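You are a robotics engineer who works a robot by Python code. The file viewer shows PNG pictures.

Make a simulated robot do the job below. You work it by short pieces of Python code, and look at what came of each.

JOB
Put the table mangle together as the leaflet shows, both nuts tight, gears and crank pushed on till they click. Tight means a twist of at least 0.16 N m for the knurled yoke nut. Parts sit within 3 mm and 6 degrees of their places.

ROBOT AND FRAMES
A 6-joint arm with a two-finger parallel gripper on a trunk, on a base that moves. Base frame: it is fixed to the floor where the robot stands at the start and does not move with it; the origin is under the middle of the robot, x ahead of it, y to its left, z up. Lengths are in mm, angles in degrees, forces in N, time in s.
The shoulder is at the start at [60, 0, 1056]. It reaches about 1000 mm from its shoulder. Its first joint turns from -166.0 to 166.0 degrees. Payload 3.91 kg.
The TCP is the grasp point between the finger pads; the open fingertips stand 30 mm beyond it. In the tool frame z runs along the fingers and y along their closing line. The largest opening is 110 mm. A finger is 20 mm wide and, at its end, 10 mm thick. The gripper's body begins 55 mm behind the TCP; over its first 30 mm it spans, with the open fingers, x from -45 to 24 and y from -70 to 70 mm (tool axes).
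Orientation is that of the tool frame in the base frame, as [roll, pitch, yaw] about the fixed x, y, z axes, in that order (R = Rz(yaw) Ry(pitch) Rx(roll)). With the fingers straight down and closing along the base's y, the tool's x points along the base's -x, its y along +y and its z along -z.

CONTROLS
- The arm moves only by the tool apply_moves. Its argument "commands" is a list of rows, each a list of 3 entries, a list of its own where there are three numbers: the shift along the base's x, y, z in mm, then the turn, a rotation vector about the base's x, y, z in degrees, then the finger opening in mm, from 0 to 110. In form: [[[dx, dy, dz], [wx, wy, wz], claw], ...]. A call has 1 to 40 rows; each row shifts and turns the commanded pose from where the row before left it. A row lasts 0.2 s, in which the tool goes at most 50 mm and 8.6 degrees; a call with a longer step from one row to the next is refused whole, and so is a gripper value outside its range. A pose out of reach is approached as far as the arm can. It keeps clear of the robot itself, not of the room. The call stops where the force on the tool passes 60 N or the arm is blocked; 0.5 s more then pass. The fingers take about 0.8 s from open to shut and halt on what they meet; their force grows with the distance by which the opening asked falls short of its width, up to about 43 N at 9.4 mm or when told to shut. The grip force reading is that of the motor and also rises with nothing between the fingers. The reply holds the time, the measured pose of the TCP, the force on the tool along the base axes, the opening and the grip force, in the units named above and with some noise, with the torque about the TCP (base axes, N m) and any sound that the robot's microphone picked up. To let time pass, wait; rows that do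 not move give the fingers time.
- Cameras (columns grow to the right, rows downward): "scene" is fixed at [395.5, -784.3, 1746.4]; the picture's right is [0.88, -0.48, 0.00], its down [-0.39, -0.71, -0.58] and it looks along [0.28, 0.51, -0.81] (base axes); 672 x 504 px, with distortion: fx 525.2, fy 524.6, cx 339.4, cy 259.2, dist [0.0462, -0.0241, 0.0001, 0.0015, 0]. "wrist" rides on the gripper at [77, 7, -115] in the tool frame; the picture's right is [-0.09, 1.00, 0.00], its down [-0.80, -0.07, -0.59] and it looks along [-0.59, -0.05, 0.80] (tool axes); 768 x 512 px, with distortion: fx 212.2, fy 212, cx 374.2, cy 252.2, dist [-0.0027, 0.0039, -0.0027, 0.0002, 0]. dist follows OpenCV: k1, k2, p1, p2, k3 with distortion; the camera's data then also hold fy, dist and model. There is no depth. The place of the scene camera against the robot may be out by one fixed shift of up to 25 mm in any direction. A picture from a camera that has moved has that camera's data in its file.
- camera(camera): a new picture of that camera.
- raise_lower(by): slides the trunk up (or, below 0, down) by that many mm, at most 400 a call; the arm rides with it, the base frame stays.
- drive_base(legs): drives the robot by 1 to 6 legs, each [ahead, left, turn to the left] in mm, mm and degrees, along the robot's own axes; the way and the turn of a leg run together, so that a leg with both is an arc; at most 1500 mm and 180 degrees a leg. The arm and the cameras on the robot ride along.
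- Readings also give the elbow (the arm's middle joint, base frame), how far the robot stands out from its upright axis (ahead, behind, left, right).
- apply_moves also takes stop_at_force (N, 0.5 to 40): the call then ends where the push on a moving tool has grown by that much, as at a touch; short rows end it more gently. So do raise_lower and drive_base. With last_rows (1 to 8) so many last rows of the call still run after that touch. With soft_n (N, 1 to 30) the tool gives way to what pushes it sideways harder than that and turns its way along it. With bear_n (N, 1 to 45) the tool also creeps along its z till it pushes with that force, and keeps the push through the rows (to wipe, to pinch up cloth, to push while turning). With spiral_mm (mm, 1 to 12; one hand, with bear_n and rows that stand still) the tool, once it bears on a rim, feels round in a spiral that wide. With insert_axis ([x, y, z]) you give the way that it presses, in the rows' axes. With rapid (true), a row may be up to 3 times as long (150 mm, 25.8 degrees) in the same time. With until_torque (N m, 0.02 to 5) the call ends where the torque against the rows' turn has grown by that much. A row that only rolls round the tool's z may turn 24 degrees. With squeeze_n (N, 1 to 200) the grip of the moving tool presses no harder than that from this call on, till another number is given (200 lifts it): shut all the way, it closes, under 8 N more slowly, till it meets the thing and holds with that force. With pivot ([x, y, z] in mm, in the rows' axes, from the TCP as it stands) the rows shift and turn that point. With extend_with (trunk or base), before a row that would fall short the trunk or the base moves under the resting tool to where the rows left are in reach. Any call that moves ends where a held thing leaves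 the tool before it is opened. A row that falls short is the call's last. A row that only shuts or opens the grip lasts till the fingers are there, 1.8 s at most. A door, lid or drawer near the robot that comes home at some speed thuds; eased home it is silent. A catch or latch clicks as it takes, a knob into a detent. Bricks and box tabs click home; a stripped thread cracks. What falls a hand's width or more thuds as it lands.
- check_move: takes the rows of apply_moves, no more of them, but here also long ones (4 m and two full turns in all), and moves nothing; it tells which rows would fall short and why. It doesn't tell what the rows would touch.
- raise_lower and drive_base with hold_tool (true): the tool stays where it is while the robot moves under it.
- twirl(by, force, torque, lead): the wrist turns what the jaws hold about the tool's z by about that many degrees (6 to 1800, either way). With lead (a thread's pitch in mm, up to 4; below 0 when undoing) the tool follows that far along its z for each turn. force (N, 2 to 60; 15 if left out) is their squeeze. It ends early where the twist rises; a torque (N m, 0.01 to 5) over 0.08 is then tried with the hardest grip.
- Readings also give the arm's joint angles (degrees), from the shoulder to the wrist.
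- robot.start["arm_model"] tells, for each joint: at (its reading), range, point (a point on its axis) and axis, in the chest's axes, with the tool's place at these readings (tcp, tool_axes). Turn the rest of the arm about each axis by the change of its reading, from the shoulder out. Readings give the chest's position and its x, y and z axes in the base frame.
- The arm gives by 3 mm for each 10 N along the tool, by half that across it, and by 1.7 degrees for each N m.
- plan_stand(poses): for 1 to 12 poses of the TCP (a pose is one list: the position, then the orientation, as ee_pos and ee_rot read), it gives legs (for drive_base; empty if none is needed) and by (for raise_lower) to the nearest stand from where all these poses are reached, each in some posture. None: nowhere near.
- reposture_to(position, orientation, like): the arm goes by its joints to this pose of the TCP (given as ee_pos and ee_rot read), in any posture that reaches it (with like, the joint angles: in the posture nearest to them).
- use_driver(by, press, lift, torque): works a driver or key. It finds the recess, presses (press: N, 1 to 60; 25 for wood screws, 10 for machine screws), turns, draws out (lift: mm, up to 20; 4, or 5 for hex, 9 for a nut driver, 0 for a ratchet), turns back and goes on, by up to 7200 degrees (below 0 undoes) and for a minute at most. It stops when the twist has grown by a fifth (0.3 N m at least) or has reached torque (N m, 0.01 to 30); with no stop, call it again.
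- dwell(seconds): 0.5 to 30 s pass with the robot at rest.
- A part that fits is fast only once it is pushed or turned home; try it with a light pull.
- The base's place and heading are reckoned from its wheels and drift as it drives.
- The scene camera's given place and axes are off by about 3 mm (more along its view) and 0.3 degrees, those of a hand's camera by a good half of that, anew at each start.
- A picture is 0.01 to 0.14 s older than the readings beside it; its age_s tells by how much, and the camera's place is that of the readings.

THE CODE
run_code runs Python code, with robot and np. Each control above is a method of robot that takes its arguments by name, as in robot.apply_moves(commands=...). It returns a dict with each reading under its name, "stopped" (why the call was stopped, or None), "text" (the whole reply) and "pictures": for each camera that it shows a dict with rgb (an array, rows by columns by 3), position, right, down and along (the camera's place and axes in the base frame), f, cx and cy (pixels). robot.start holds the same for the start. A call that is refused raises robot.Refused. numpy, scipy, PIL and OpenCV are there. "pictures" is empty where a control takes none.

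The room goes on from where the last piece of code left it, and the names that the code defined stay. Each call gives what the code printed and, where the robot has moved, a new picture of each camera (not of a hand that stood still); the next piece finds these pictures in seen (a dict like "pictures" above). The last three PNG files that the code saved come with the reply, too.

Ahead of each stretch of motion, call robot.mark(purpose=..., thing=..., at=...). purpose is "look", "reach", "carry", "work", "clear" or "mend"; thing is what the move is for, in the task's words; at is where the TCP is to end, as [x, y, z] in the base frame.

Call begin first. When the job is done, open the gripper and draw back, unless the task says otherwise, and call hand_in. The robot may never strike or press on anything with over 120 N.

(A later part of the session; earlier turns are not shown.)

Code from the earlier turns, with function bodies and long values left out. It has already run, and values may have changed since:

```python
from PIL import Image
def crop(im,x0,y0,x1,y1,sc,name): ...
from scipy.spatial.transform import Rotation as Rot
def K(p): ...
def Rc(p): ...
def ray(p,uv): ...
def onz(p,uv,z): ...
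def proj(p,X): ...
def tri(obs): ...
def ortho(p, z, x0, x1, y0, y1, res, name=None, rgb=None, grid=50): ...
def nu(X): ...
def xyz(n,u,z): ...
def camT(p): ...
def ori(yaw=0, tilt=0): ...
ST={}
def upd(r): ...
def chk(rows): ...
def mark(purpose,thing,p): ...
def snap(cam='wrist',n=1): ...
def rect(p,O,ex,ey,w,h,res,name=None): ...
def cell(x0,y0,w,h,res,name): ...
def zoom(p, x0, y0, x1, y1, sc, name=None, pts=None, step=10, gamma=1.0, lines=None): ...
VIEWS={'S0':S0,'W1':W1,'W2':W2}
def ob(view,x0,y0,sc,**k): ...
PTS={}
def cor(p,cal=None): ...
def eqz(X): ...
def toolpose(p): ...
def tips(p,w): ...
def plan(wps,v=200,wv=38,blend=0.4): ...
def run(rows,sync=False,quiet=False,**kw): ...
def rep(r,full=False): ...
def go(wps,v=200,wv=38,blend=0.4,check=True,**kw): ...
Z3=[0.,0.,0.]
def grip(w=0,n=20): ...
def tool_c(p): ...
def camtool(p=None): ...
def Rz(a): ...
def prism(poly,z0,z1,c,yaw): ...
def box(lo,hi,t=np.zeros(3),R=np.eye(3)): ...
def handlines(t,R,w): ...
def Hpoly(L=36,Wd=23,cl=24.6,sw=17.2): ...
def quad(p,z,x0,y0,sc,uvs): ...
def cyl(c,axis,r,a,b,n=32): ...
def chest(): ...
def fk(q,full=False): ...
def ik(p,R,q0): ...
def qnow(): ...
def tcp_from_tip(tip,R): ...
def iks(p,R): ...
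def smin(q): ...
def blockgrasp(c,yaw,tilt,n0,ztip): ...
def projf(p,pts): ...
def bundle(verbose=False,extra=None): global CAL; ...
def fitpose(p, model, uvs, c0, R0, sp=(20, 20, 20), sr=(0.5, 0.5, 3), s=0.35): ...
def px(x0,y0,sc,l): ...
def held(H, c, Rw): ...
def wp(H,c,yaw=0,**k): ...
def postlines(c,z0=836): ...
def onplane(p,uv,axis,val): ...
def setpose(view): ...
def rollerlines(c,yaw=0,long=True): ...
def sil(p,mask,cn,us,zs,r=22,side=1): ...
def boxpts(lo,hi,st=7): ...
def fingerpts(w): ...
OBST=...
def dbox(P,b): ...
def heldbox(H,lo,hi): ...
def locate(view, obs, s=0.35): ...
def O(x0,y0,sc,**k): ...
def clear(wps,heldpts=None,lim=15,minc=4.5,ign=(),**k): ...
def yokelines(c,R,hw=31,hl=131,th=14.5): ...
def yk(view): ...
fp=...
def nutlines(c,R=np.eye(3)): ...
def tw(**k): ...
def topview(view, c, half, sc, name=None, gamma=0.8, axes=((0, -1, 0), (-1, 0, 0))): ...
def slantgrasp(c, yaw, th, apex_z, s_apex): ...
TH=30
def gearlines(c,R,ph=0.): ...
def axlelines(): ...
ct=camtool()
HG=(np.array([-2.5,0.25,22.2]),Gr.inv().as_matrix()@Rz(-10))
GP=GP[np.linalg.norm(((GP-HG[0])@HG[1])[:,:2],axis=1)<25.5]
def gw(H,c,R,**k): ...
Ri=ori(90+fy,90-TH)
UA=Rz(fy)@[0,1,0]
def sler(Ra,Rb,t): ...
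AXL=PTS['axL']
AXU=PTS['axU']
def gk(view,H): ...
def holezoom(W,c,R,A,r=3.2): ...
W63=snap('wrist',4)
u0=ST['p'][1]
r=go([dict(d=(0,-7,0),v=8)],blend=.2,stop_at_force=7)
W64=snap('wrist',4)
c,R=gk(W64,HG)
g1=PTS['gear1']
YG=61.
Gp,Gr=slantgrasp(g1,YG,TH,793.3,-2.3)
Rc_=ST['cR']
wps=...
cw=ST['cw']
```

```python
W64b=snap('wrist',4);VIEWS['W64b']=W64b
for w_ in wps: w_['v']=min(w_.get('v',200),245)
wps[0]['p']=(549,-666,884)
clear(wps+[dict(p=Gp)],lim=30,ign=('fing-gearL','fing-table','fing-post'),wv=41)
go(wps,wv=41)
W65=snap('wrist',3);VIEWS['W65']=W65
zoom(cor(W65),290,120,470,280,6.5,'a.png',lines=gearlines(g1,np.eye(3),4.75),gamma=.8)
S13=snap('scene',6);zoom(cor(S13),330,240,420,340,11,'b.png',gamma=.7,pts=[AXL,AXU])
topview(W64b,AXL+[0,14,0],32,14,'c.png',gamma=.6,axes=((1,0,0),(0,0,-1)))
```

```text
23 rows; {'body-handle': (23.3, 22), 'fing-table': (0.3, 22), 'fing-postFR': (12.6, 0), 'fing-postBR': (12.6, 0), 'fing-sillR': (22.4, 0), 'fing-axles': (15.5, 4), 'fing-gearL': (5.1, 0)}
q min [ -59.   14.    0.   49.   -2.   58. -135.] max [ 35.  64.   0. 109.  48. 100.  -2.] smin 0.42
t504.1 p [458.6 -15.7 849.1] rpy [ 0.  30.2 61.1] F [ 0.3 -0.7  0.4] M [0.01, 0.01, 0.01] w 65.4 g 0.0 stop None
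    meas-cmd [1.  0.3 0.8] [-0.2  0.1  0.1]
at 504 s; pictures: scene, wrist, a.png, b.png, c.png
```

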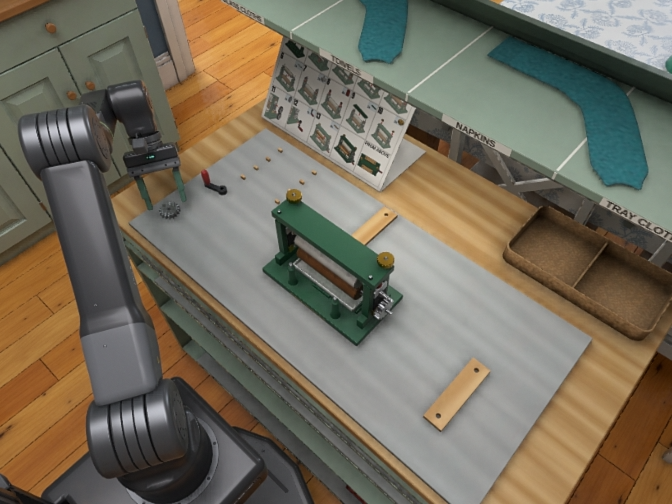

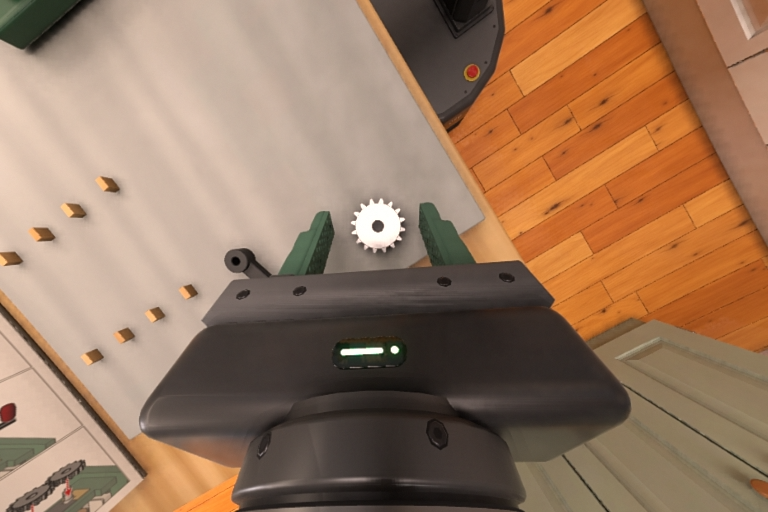

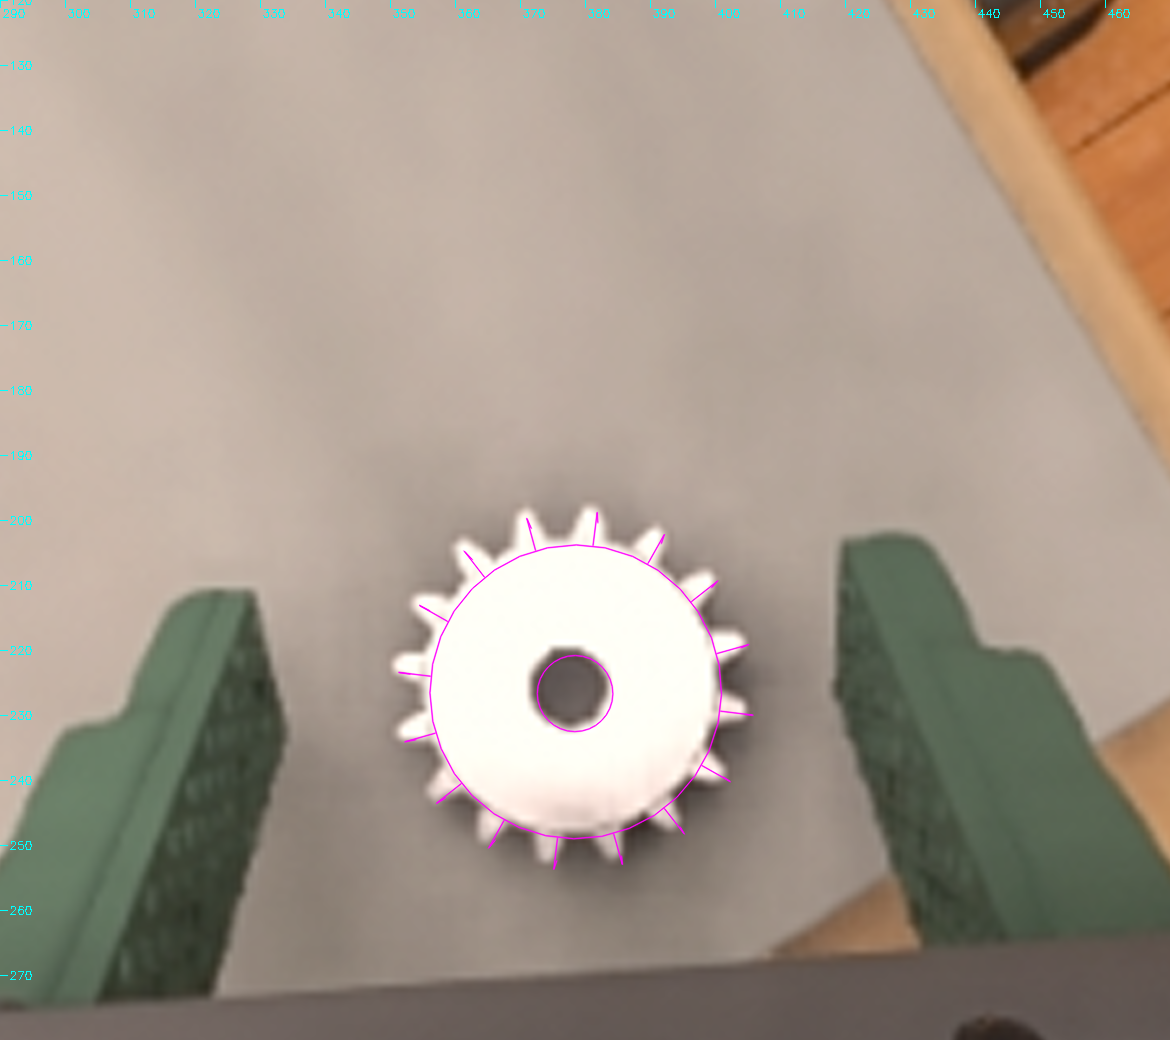

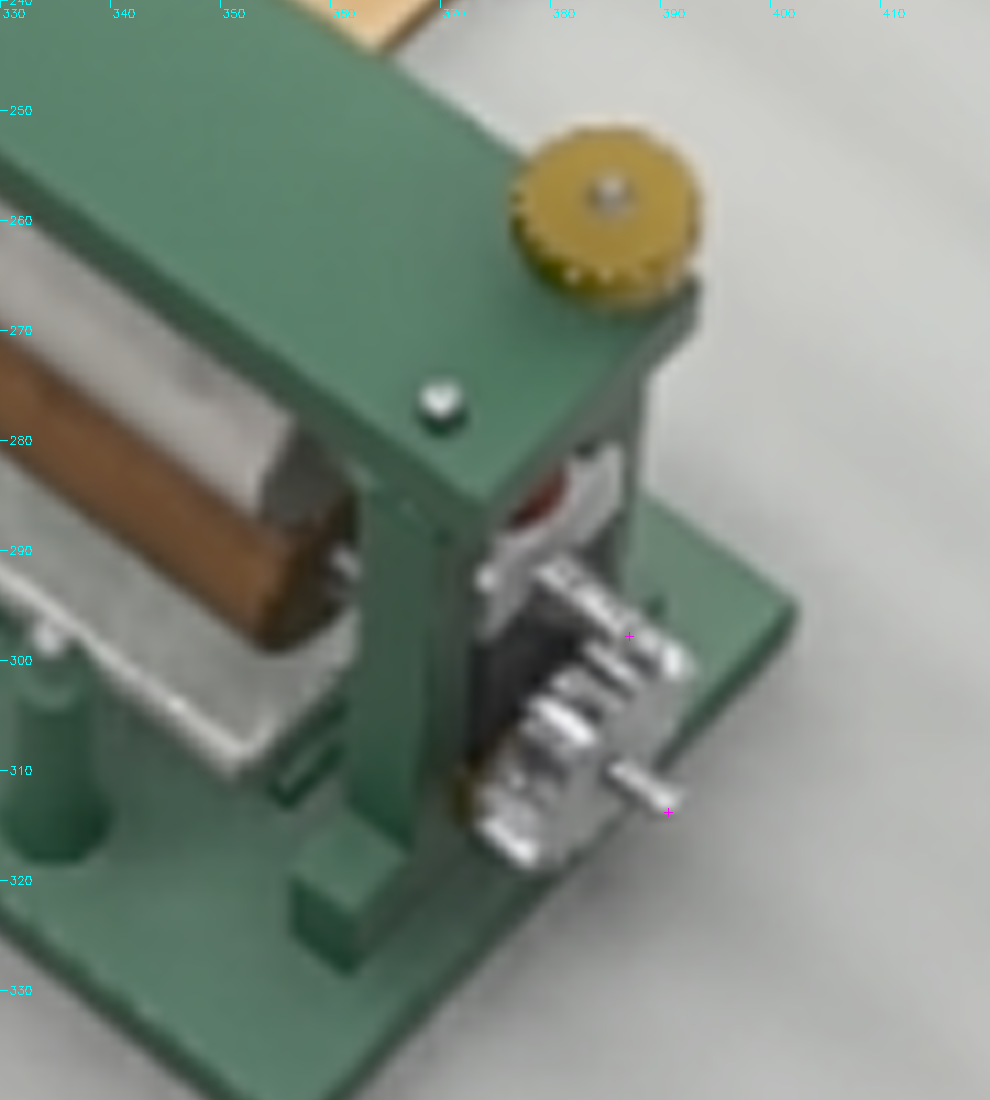

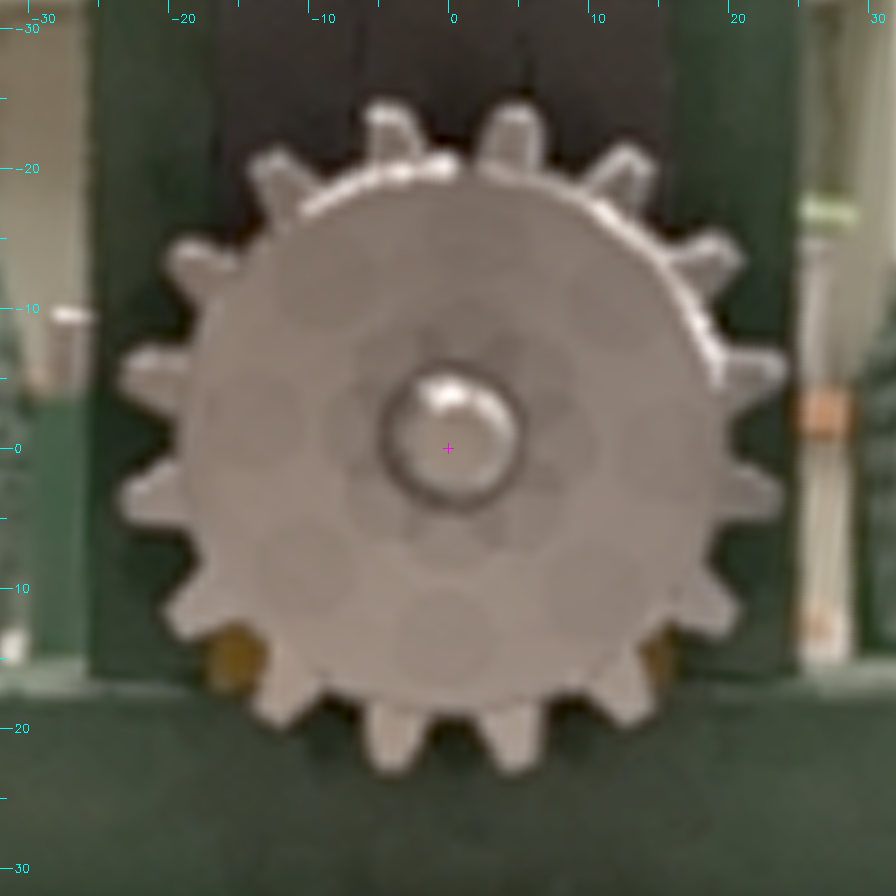

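```python
g1v=onz(cor(W65),(290+571/6.5,120+687/6.5),804.4);print(g1v)
Gp,Gr=slantgrasp(g1v,YG,TH,793.6,-2.3)
p,R=toolpose(W65);d=Gp-p;print(d)
go([dict(d=d*[.7,.7,0]+[0,0,-16],w=60,v=50),dict(d=(0,0,d[2]+16),v=15)],blend=.2,stop_at_force=4)
W66=snap('wrist',3);VIEWS['W66']=W66
p,R=toolpose(W66);print('apex',p+R@[-10,0,30],'want',Gp+Gr.apply([-10,0,30]))
if ST['r']['stopped'] is None and abs((p+R@[-10,0,30])[2]-793.6)<1.6:
    grip(0,43)
    W67=snap('wrist',3);VIEWS['W67']=W67
    p,R=toolpose(W67);print(p,R.T@(g1v-p))
    c_,R_=HG
    zoom(ct|{'rgb':W67['rgb']},320,170,430,275,10,'a.png',lines=gearlines(c_,R_,11.25),gamma=1.)
```

```text
[453.3 -24.4 804.4]
[ -1.5   0.7 -24. ]
t505.8 p [456.4 -13.2 822.9] rpy [ 0.  30.5 61.1] F [-1.8  0.1  0. ] M [0.0, 0.04, 0.0] w 60.7 g 0.0 stop None
    meas-cmd [-0.5  2.2 -1.7] [-0.4  0.2  0.1]
apex [455.8 -21.4 792.1] want [454.4 -22.4 793.6]
t507.0 p [455.9 -13.1 823.3] rpy [-0.1 30.3 61.1] F [-0.3 -1.2  2.4] M [-0.01, 0.03, 0.01] w 42.7 g 43.5 stop None
    mean force: [-0.19, -0.34, 1.23]
    meas-cmd [-0.8  1.5 -0.7] [-0.1 -0.   0.1]
[456.7 -14.1 823.4] [-0.3 -2.  21.8]
at 507 s; pictures: scene, wrist, a.png
```

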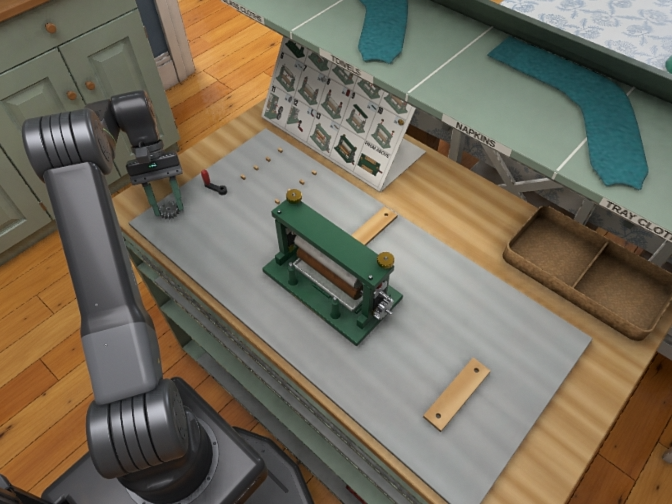

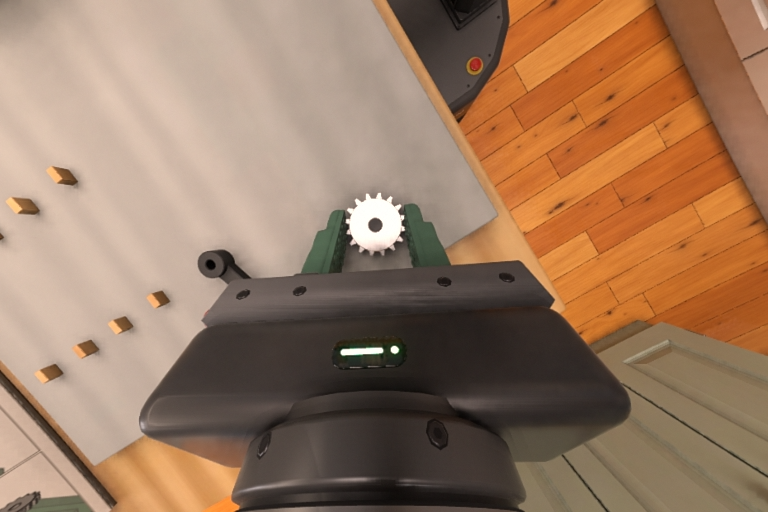

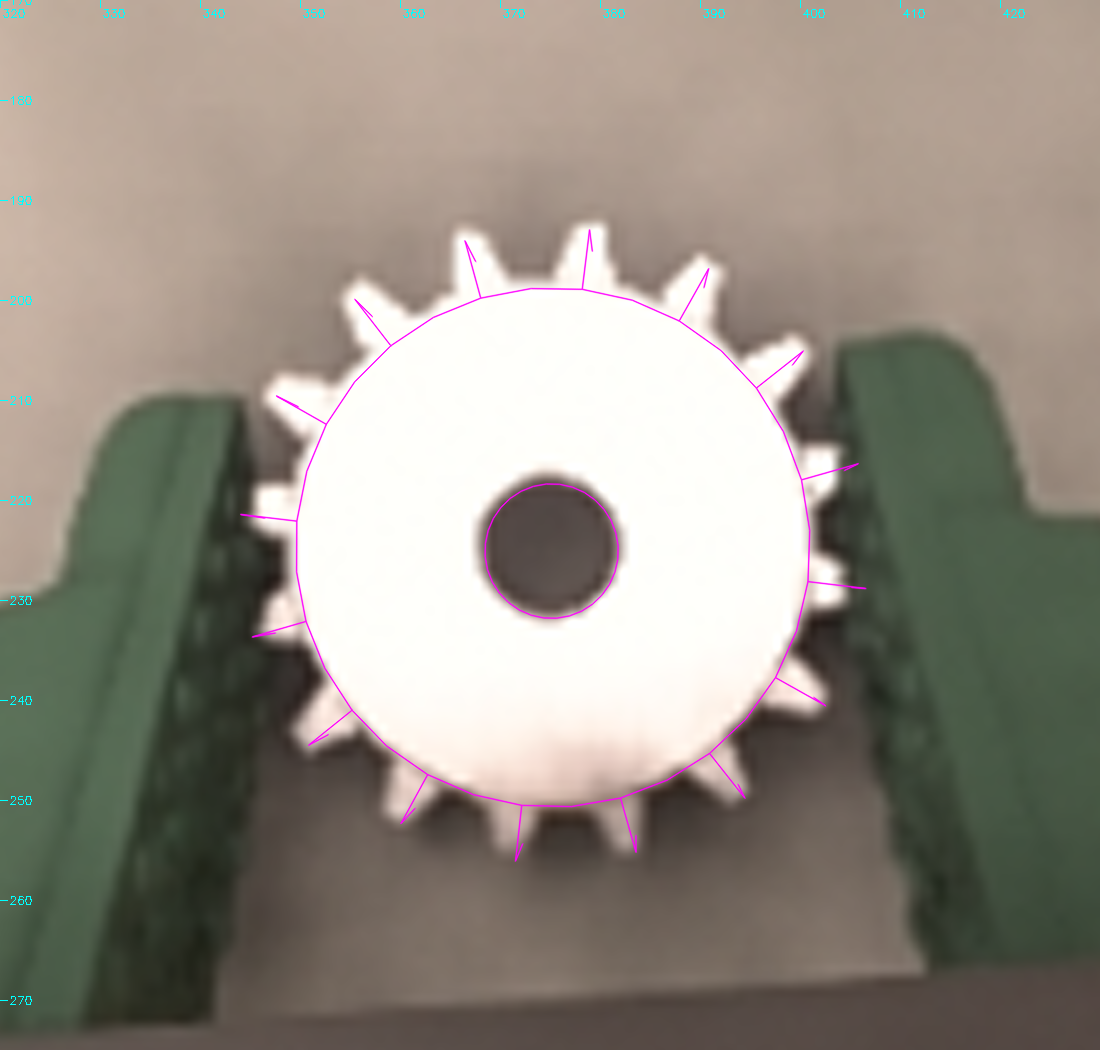

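```python
def onpl(view,uv,p0,nrm):
    o,d=ray(view,uv);return o+d*((p0-o)@nrm)/(d@nrm)
nz=HG[1][:,2]
HG2=(onpl(ct,(374.9,224.6),HG[0]+nz*1.0,nz),HG[1]);print(HG2[0])
best=None
for s in(1,-1):
    R2=Rot.from_rotvec(UA*11.25*s,degrees=True)*Ri
    q=ik(gw(HG2,AXU,R2)['p'],R2,np.array([31,52,0,73,48,94,-135.]));print(s,q.round())
    if best is None or abs(q[6])<best[0]: best=(abs(q[6]),R2)
Ri2=best[1]
cH=AXU-UA*(12+7)
Rc_=ST['cR']
wps=[dict(d=(-3,-10,50),v=140),dict(p=(415,-330,940),R=sler(Rc_,Ri2,.35),v=245),dict(p=(432,-625,945),R=sler(Rc_,Ri2,.78),v=245),gw(HG2,cH-UA*36+[-12,0,4],Ri2,v=200),gw(HG2,cH-UA*12,Ri2,v=100),gw(HG2,cH,Ri2,v=50)]
clear(wps,GP,lim=35,ign=('fing-table',),wv=41)
mark('carry','gear',gw(HG2,AXU,Ri2)['p'])
go(wps,wv=41)
W68=snap('wrist',6);VIEWS['W68']=W68
c,R=gk(W68,HG2);print(c-AXU,R[:,2])
holezoom(W68,c,R,AXU,4.7)
zoom(cor(W68),270,90,480,280,5.5,'b.png',lines=gearlines(c,R,11.25),pts=fp+[AXL],gamma=.7)
```

```text
[-1.7  0.2 21.5]
1 [  29.   50.    0.   69.   47.  102. -120.]
-1 [  32.   47.    0.   75.   52.   93. -143.]
22 rows; {'body-yoke': (34.4, 13), 'body-handle': (25.3, 0), 'fing-table': (2.1, 0), 'fing-postFR': (28.0, 21), 'fing-postBR': (28.3, 21), 'fing-axles': (12.3, 21), 'fing-gearL': (15.3, 21), 'held-table': (0.6, 0), 'held-postFR': (26.6, 21), 'held-postBR': (26.7, 21), 'held-axles': (-5.7, 21), 'held-yoke': (27.6, 21), 'held-gearL': (5.2, 21)}
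q min [ -59.   15.    0.   49.   -1.   63. -122.] max [ 34.  64.   0. 106.  46. 105.  -2.] smin 0.42
Traceback (most recent call last):
  File "code135", line 14, in <module>
    clear(wps,GP,lim=35,ign=('fing-table',),wv=41)
    ~~~~~^^^^^^^^^^^^^^^^^^^^^^^^^^^^^^^^^^^^^^^^^
  File "code84", line 21, in clear
    if bad: raise RuntimeError('too near %s'%bad)
            ^^^^^^^^^^^^^^^^^^^^^^^^^^^^^^^^^^^^^
RuntimeError: too near [('held', 'axles')]
at 507 s; pictures: none, as the robot has not moved
```

```python
OBST['axles']=np.array([[546,-604,850],[557,-319,862]]);OBST['axleU']=np.array([[545,-590.5,894],[557,-319,906.5]])
Ri2=Rot.from_rotvec(-UA*11.25,degrees=True)*Ri
wps=[dict(d=(-3,-10,50),v=140),dict(p=(415,-330,940),R=sler(Rc_,Ri2,.35),v=245),dict(p=(436,-625,945),R=sler(Rc_,Ri2,.78),v=245),gw(HG2,cH-UA*36+[-12,0,4],Ri2,v=200),gw(HG2,cH-UA*12,Ri2,v=100),gw(HG2,cH,Ri2,v=50)]
clear(wps,GP,lim=35,ign=('fing-table',),wv=41)
mark('carry','gear',gw(HG2,AXU,Ri2)['p'])
go(wps,wv=41)
W68=snap('wrist',6);VIEWS['W68']=W68
c,R=gk(W68,HG2);print(c-AXU,R[:,2])
holezoom(W68,c,R,AXU,4.7)
zoom(cor(W68),270,90,480,280,5.5,'b.png',lines=gearlines(c,R,11.25),pts=fp+[AXL],gamma=.7)
```

```text
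22 rows; {'body-handle': (25.3, 0), 'fing-table': (2.1, 0), 'fing-postFR': (28.0, 21), 'fing-postBR': (28.3, 21), 'fing-axles': (24.2, 21), 'fing-gearL': (15.2, 21), 'fing-axleU': (16.5, 21), 'held-table': (0.5, 0), 'held-postFR': (26.6, 21), 'held-postBR': (26.7, 21), 'held-axles': (14.2, 20), 'held-yoke': (27.6, 21), 'held-gearL': (5.2, 21), 'held-axleU': (5.7, 21)}
q min [ -59.   11.    0.   49.   -2.   53. -143.] max [ 37.  64.   0. 111.  51.  99.  -2.] smin 0.39
t512.6 p [ 549.3 -630.3  908.5] rpy [-21.6 -58.2 108.3] F [ 0.1  1.  -0.9] M [-0.04, 0.01, -0.02] w 42.4 g 43.2 stop None
    meas-cmd [-0.1 -1.6 -1. ] [ 0.   0.1 -0. ]
[  1.2 -20.5  -0.9] [-0. -1. -0.]
[[374.9 224.6]
 [375.5 224.8]
 [377.3 226.1]]
at 513 s; pictures: scene, wrist, a.png, b.png
```

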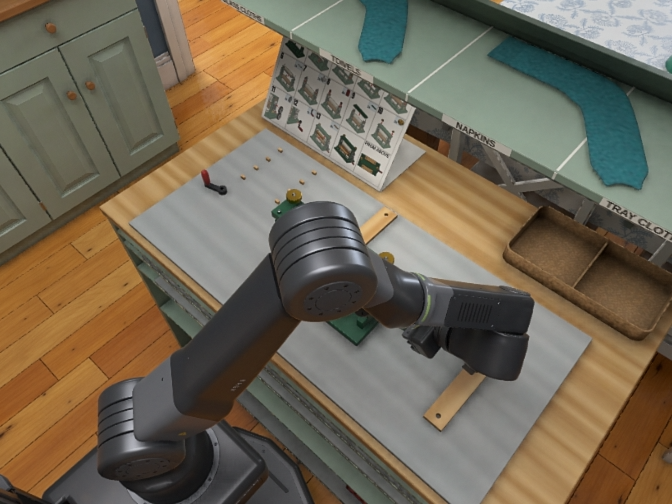

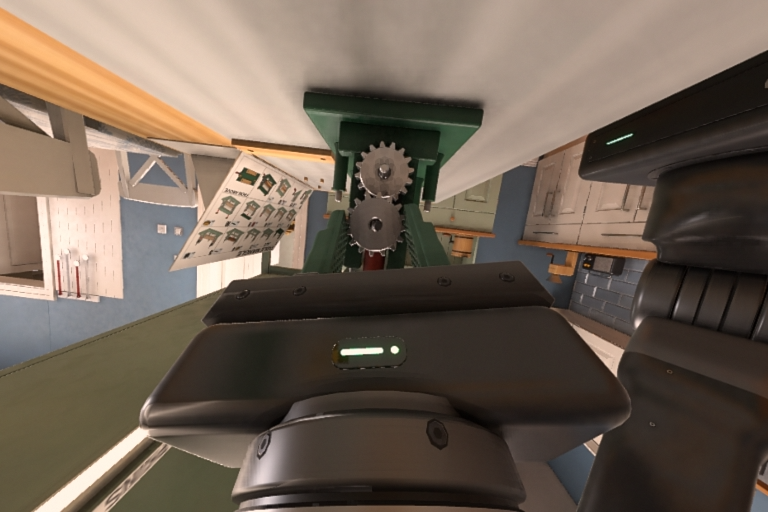

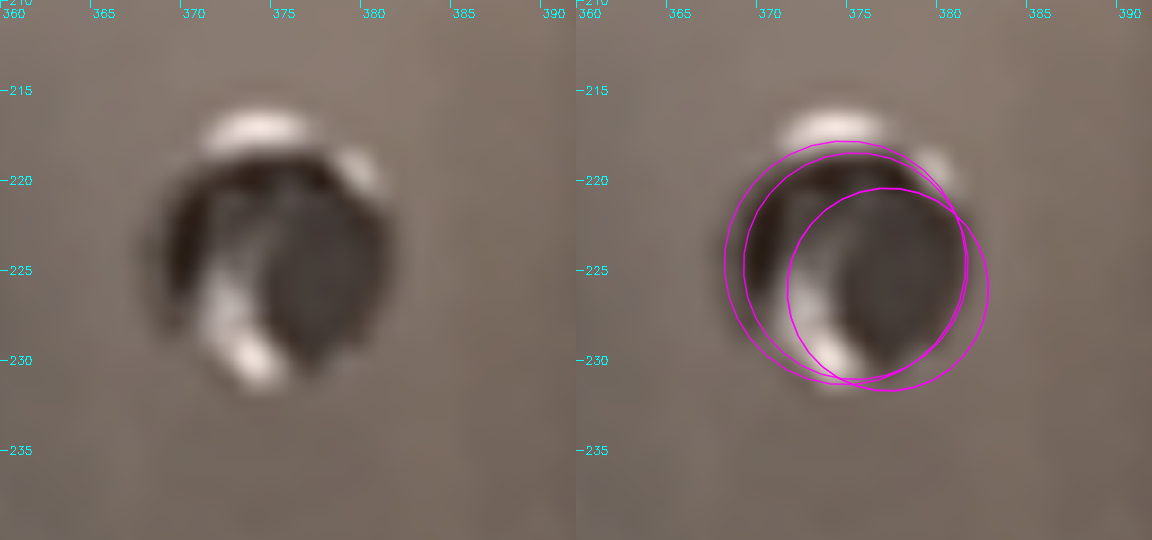

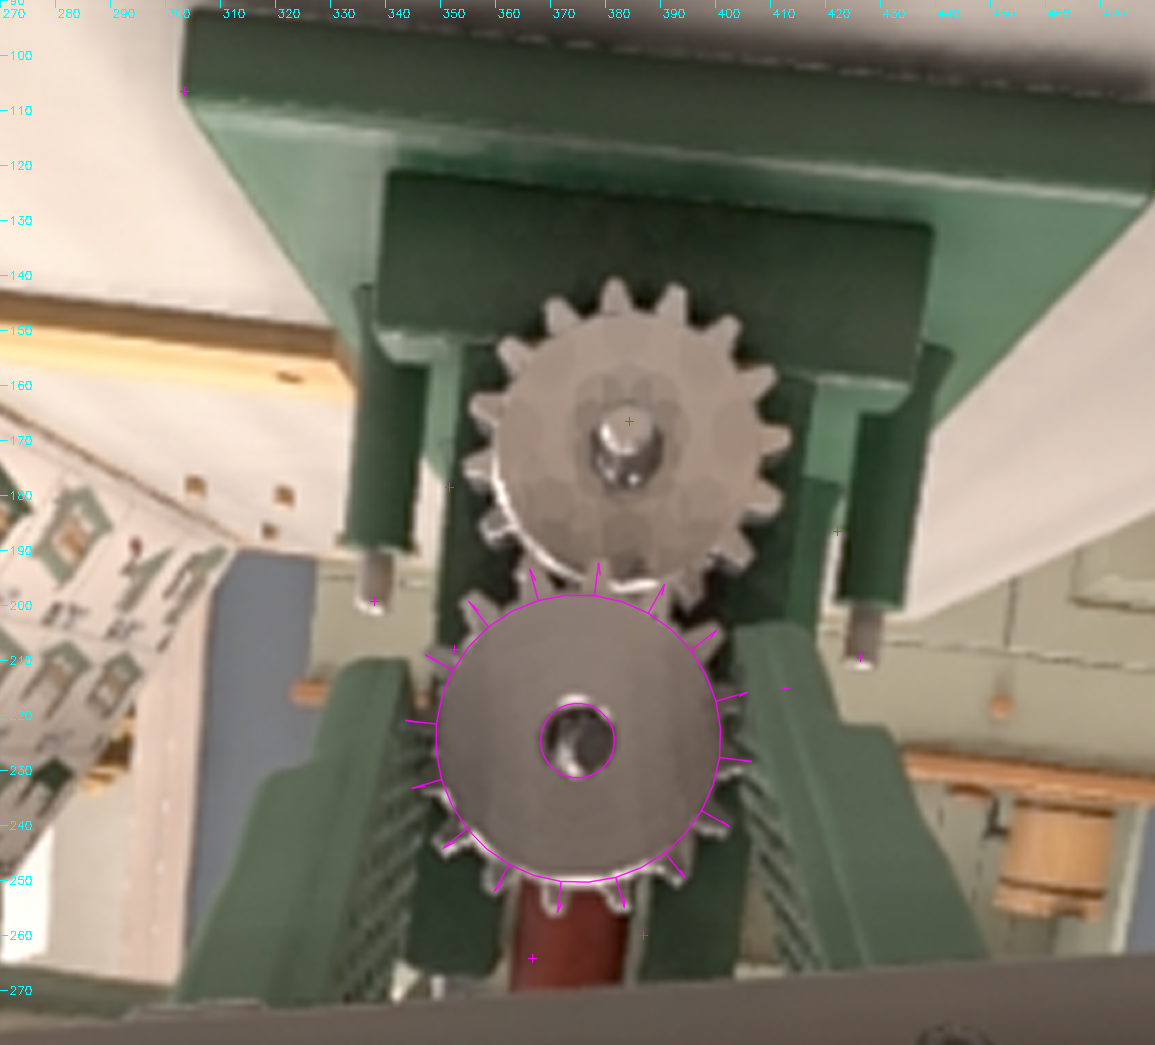

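```python
def holeoff(W,H,uv,A):
    c,R=gk(W,H);X=onpl(cor(W),uv,A,UA);n_=R[:,2];g=c+n_*((A-c)@UA)/(n_@UA);return X-g
e=holeoff(W68,HG2,(378.3,225.7),AXU);print(e)
go([dict(d=e*.75+[0,6,0])],v=20,blend=.2)
W69=snap('wrist',6);VIEWS['W69']=W69
c,R=gk(W69,HG2);print(c-AXU,R[:,2])
holezoom(W69,c,R,AXU,4.7)
zoom(cor(W69),330,130,430,270,8,'b.png',gamma=.7)
```

```text
[-2.1  0.   0.4]
t513.6 p [ 547.8 -624.8  908. ] rpy [-21.6 -58.2 108.3] F [ 0.3  0.1 -1.2] M [-0.0, -0.01, 0.02] w 42.4 g 42.8 stop None
    meas-cmd [-0.  -1.5 -1.5] [ 0.  0. -0.]
[ -1.4 -13.1  -0.2] [-0. -1. -0.]
[[374.9 224.6]
 [375.5 224.8]
 [373.9 224.9]]
at 514 s; pictures: scene, wrist, a.png, b.png
```

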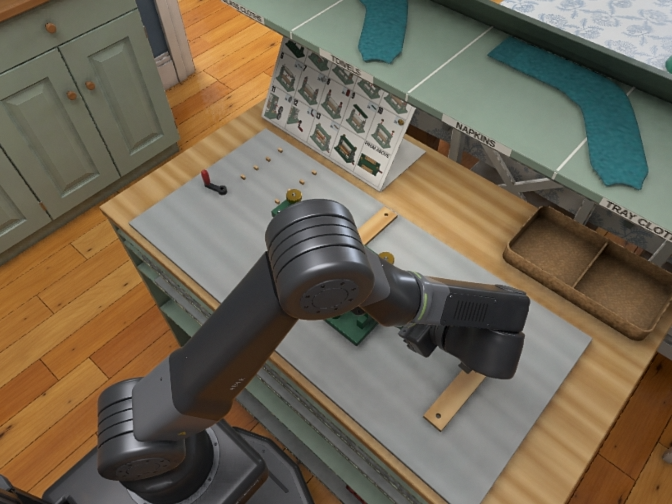

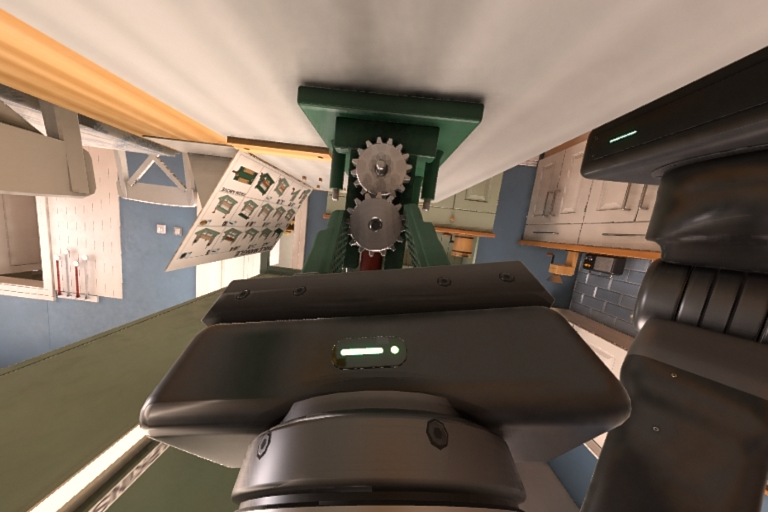

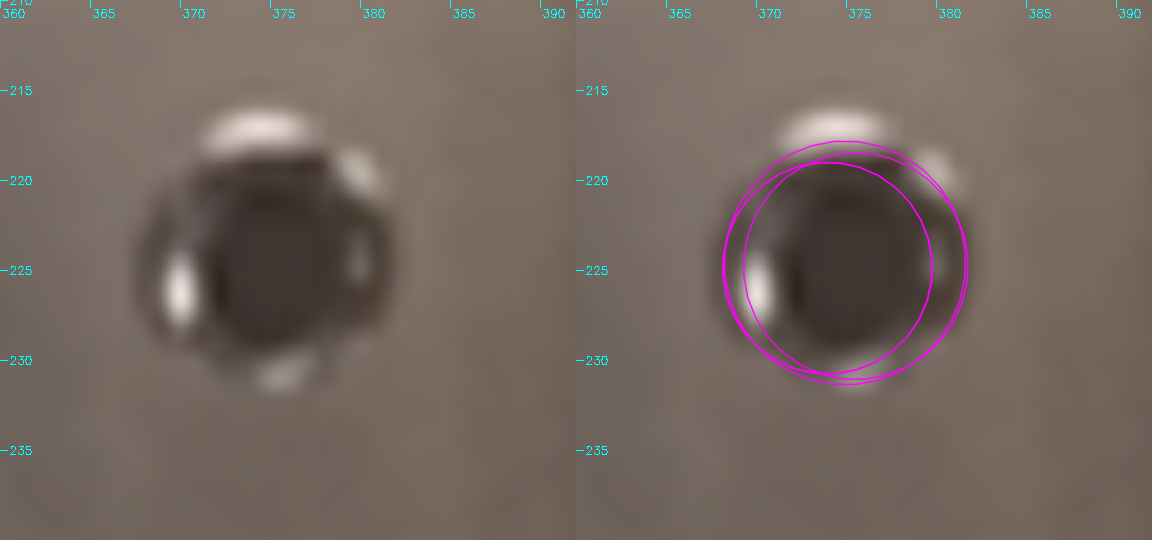

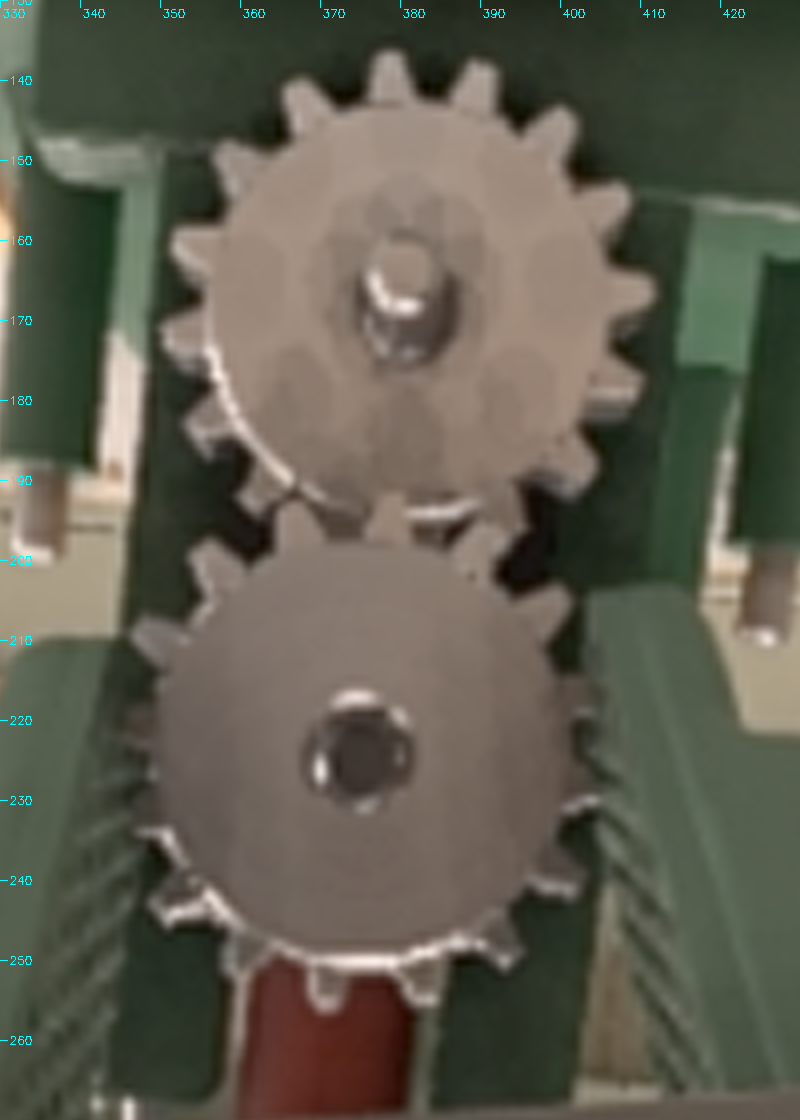

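```python
mark('work','gear',ST['p']+[0,15,0])
r=go([dict(d=(0.2,18,0),v=12)],blend=.2,stop_at_force=14)
W70=snap('wrist',4);VIEWS['W70']=W70
c,R=gk(W70,HG2);print(c-AXU,R[:,2])
zoom(cor(W70),330,120,430,270,8,'b.png',gamma=.7)
```

```text
t515.8 p [ 547.  -608.   910.1] rpy [-21.7 -58.2 108.3] F [ 0.2 -4.7  1.6] M [0.02, -0.01, -0.02] w 42.4 g 42.8 stop None
    heard: snap
    meas-cmd [-0.9 -2.2  1.1] [ 0.  -0.  -0.1]
[-2.5  1.  -0.6] [-0. -1. -0.]
at 516 s; pictures: scene, wrist, b.png
```

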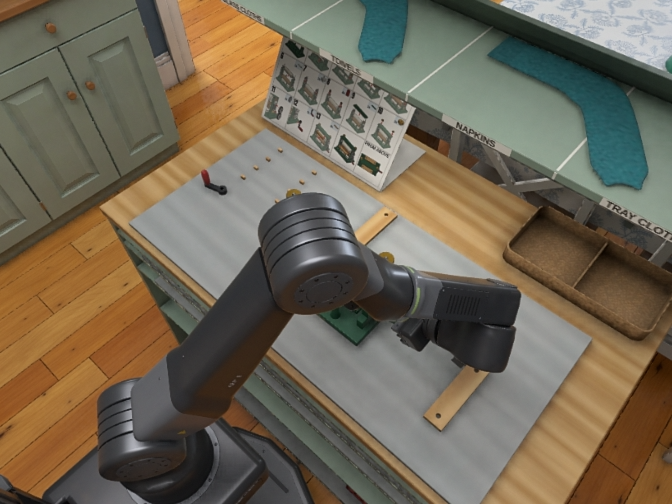

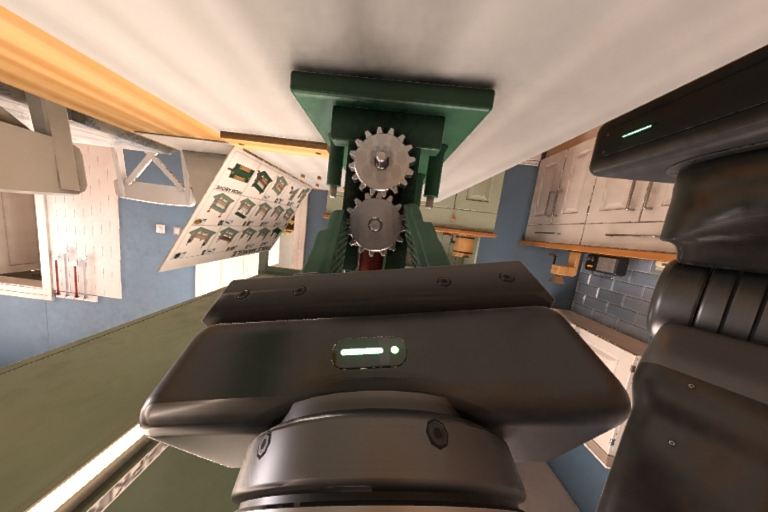

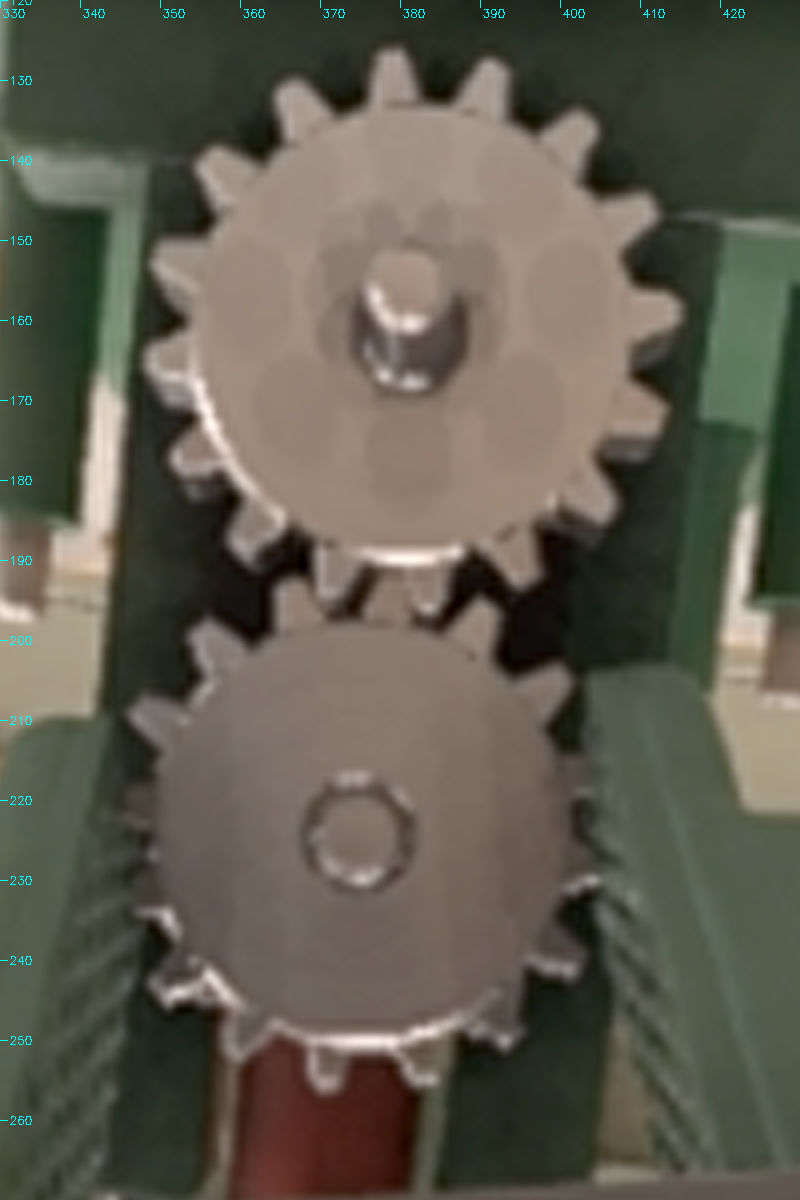

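```python
u0=ST['p'][1]
r=go([dict(d=(0,-8,0),v=8)],blend=.2,stop_at_force=9);print(ST['p'][1]-u0)
W71=snap('wrist',4);VIEWS['W71']=W71
zoom(cor(W71),330,120,430,270,6,'b.png',gamma=.7)
ck=PTS['crank'];print(ck)
a=np.hstack([topview(VIEWS[v],ck+[-6,20,0],45,6.7,gamma=.6) for v in('W65','W67')]);b=np.hstack([topview(VIEWS[v],ck+[-6,20,0],45,6.7,gamma=.6) for v in('W4','W5')])
Image.fromarray(np.vstack([a,b])).save('c.png')
o=[]
for v,p in list(VIEWS.items()):
    if v[0]!='W': continue
    q=cor(p);uv=projf(q,[ck,ck+[-13,42,50]]);d=ck-q['position']
    if (uv[:,0]>5).all() and (uv[:,0]<760).all() and (uv[:,1]>5).all() and ((uv[:,1]<255)|(uv[:,0]>635)|(uv[:,0]<135)).all() and d@q['along']>0: o.append((round(float(d@q['along'])),v,np.round(uv).tolist()))
print(sorted(o)[:10])
```

```text
t517.8 p [ 548.5 -612.   909.1] rpy [-21.6 -58.5 108.5] F [0.2 0.2 0.1] M [-0.03, 0.06, -0.02] w 42.4 g 43.2 stop stopped in row 6: the force on the tool changed by as much as was asked; the commanded pose now lies on the row's line, as far along as the tool got
    heard: pop
    stopped in row 6: the force on the tool changed by as much as was asked; the commanded pose now lies on the row's line, as far along as the tool got
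    meas-cmd [0.5 1.8 0.1] [0.3 0.1 0.2]
-4.0119954405353155
[577.9 -68.2 805.6]
[(172, 'W30', [[444.0, 165.0], [528.0, 201.0]]), (224, 'W16', [[626.0, 161.0], [739.0, 175.0]]), (261, 'W31', [[589.0, 126.0], [673.0, 131.0]]), (265, 'W15', [[584.0, 124.0], [666.0, 128.0]]), (275, 'W27', [[577.0, 120.0], [654.0, 123.0]]), (281, 'W37', [[576.0, 167.0], [660.0, 163.0]]), (286, 'W47', [[571.0, 146.0], [651.0, 137.0]]), (302, 'W46', [[559.0, 143.0], [632.0, 134.0]]), (351, 'W55', [[670.0, 217.0], [748.0, 229.0]]), (352, 'W54', [[670.0, 216.0], [748.0, 228.0]])]
at 518 s; pictures: scene, wrist, b.png, c.png
```

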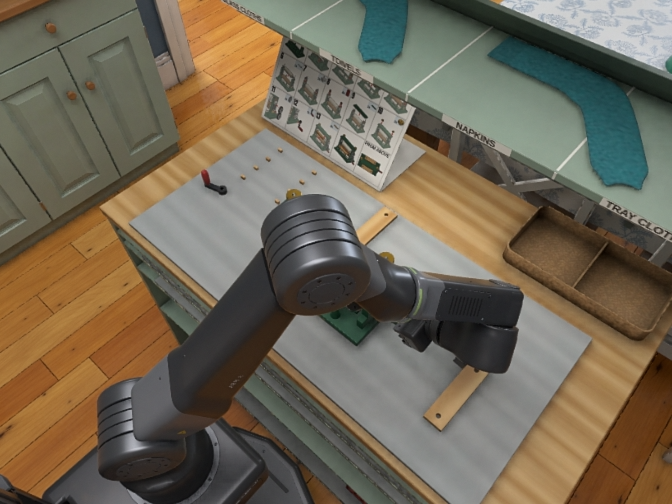

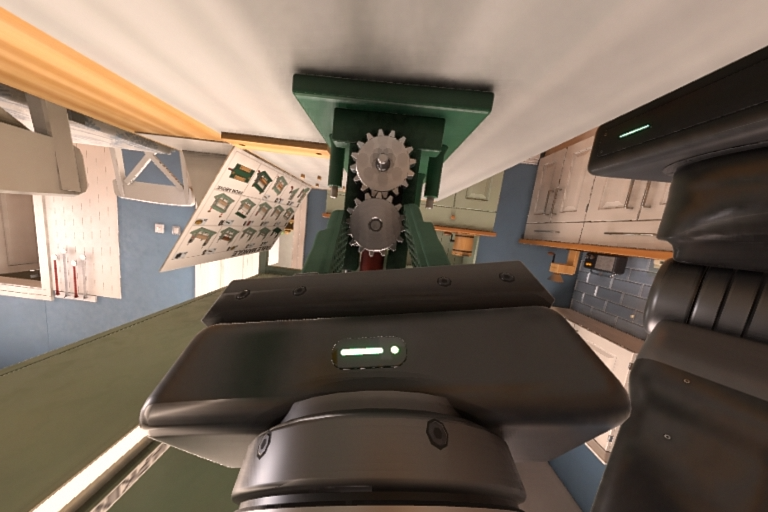

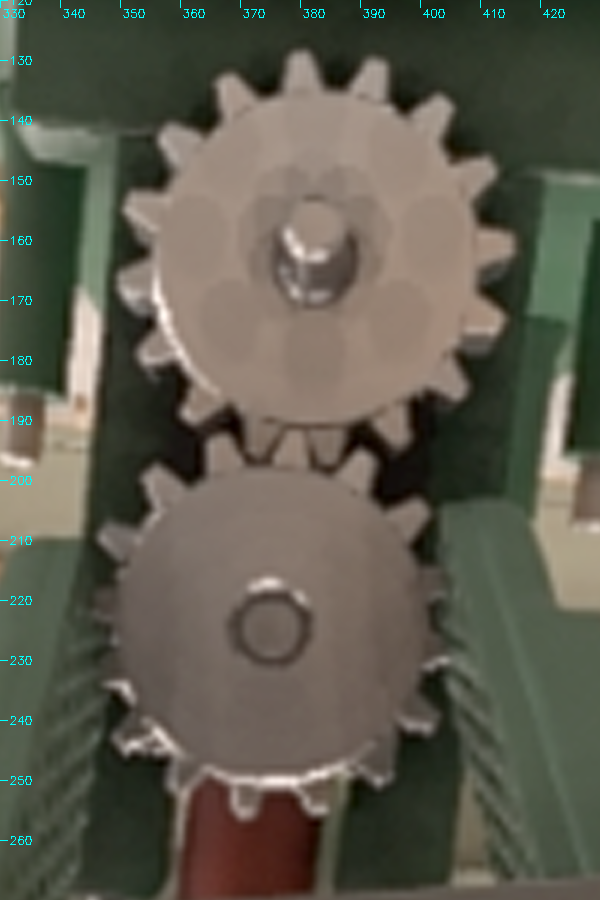

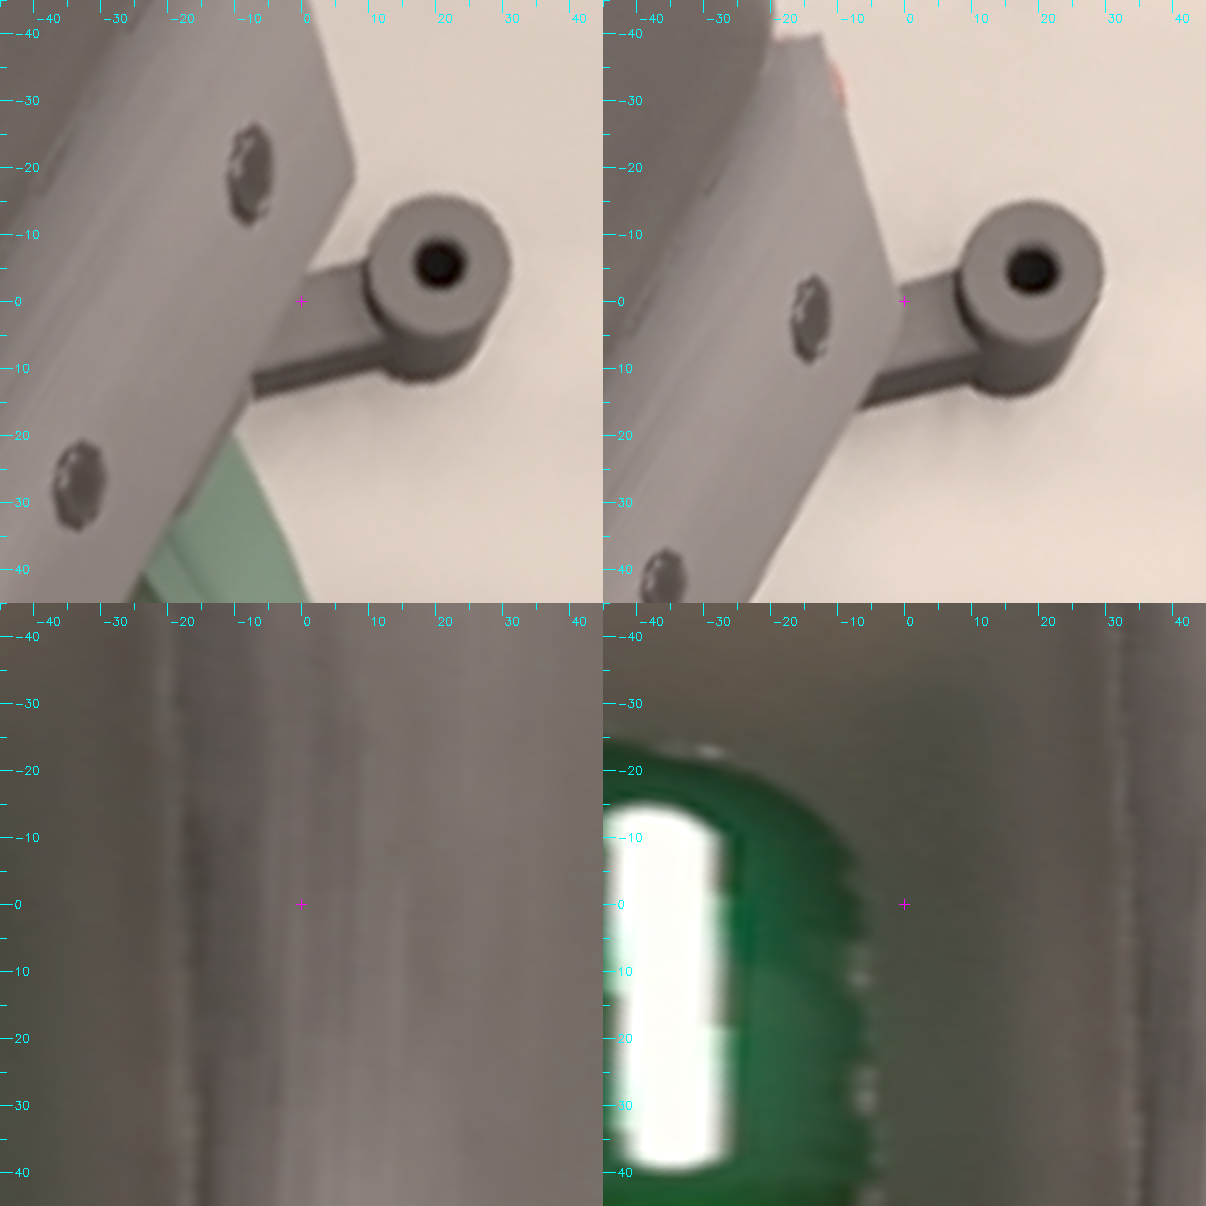

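```python
mark('mend','gear',ST['p']+[0,4,0])
go([dict(d=(0,-7,0),v=20)],blend=.2)
r=go([dict(d=(0,14,0),v=10)],blend=.2,stop_at_force=14)
W72=snap('wrist',4);VIEWS['W72']=W72
c,R=gk(W72,HG2);print(c-AXU,R[:,2])
zoom(cor(W72),330,120,430,270,8,'b.png',gamma=.7)
```

```text
t518.7 p [ 547.9 -619.   909.7] rpy [-21.6 -58.5 108.5] F [ 0.6 -0.6 -1.1] M [-0.03, -0.03, 0.0] w 42.4 g 43.4 stop None
    meas-cmd [-0.6 -0.   0.6] [ 0.  0. -0.]
t520.6 p [ 547.6 -607.9  909.7] rpy [-21.7 -58.4 108.5] F [ 1.3 -5.4  0.7] M [-0.05, -0.02, 0.03] w 42.4 g 42.7 stop None
    heard: snap
    meas-cmd [-0.7 -2.9  0.4] [-0.1 -0.1 -0.1]
[0.5 2.2 0.3] [-0. -1. -0.]
at 521 s; pictures: scene, wrist, b.png
```

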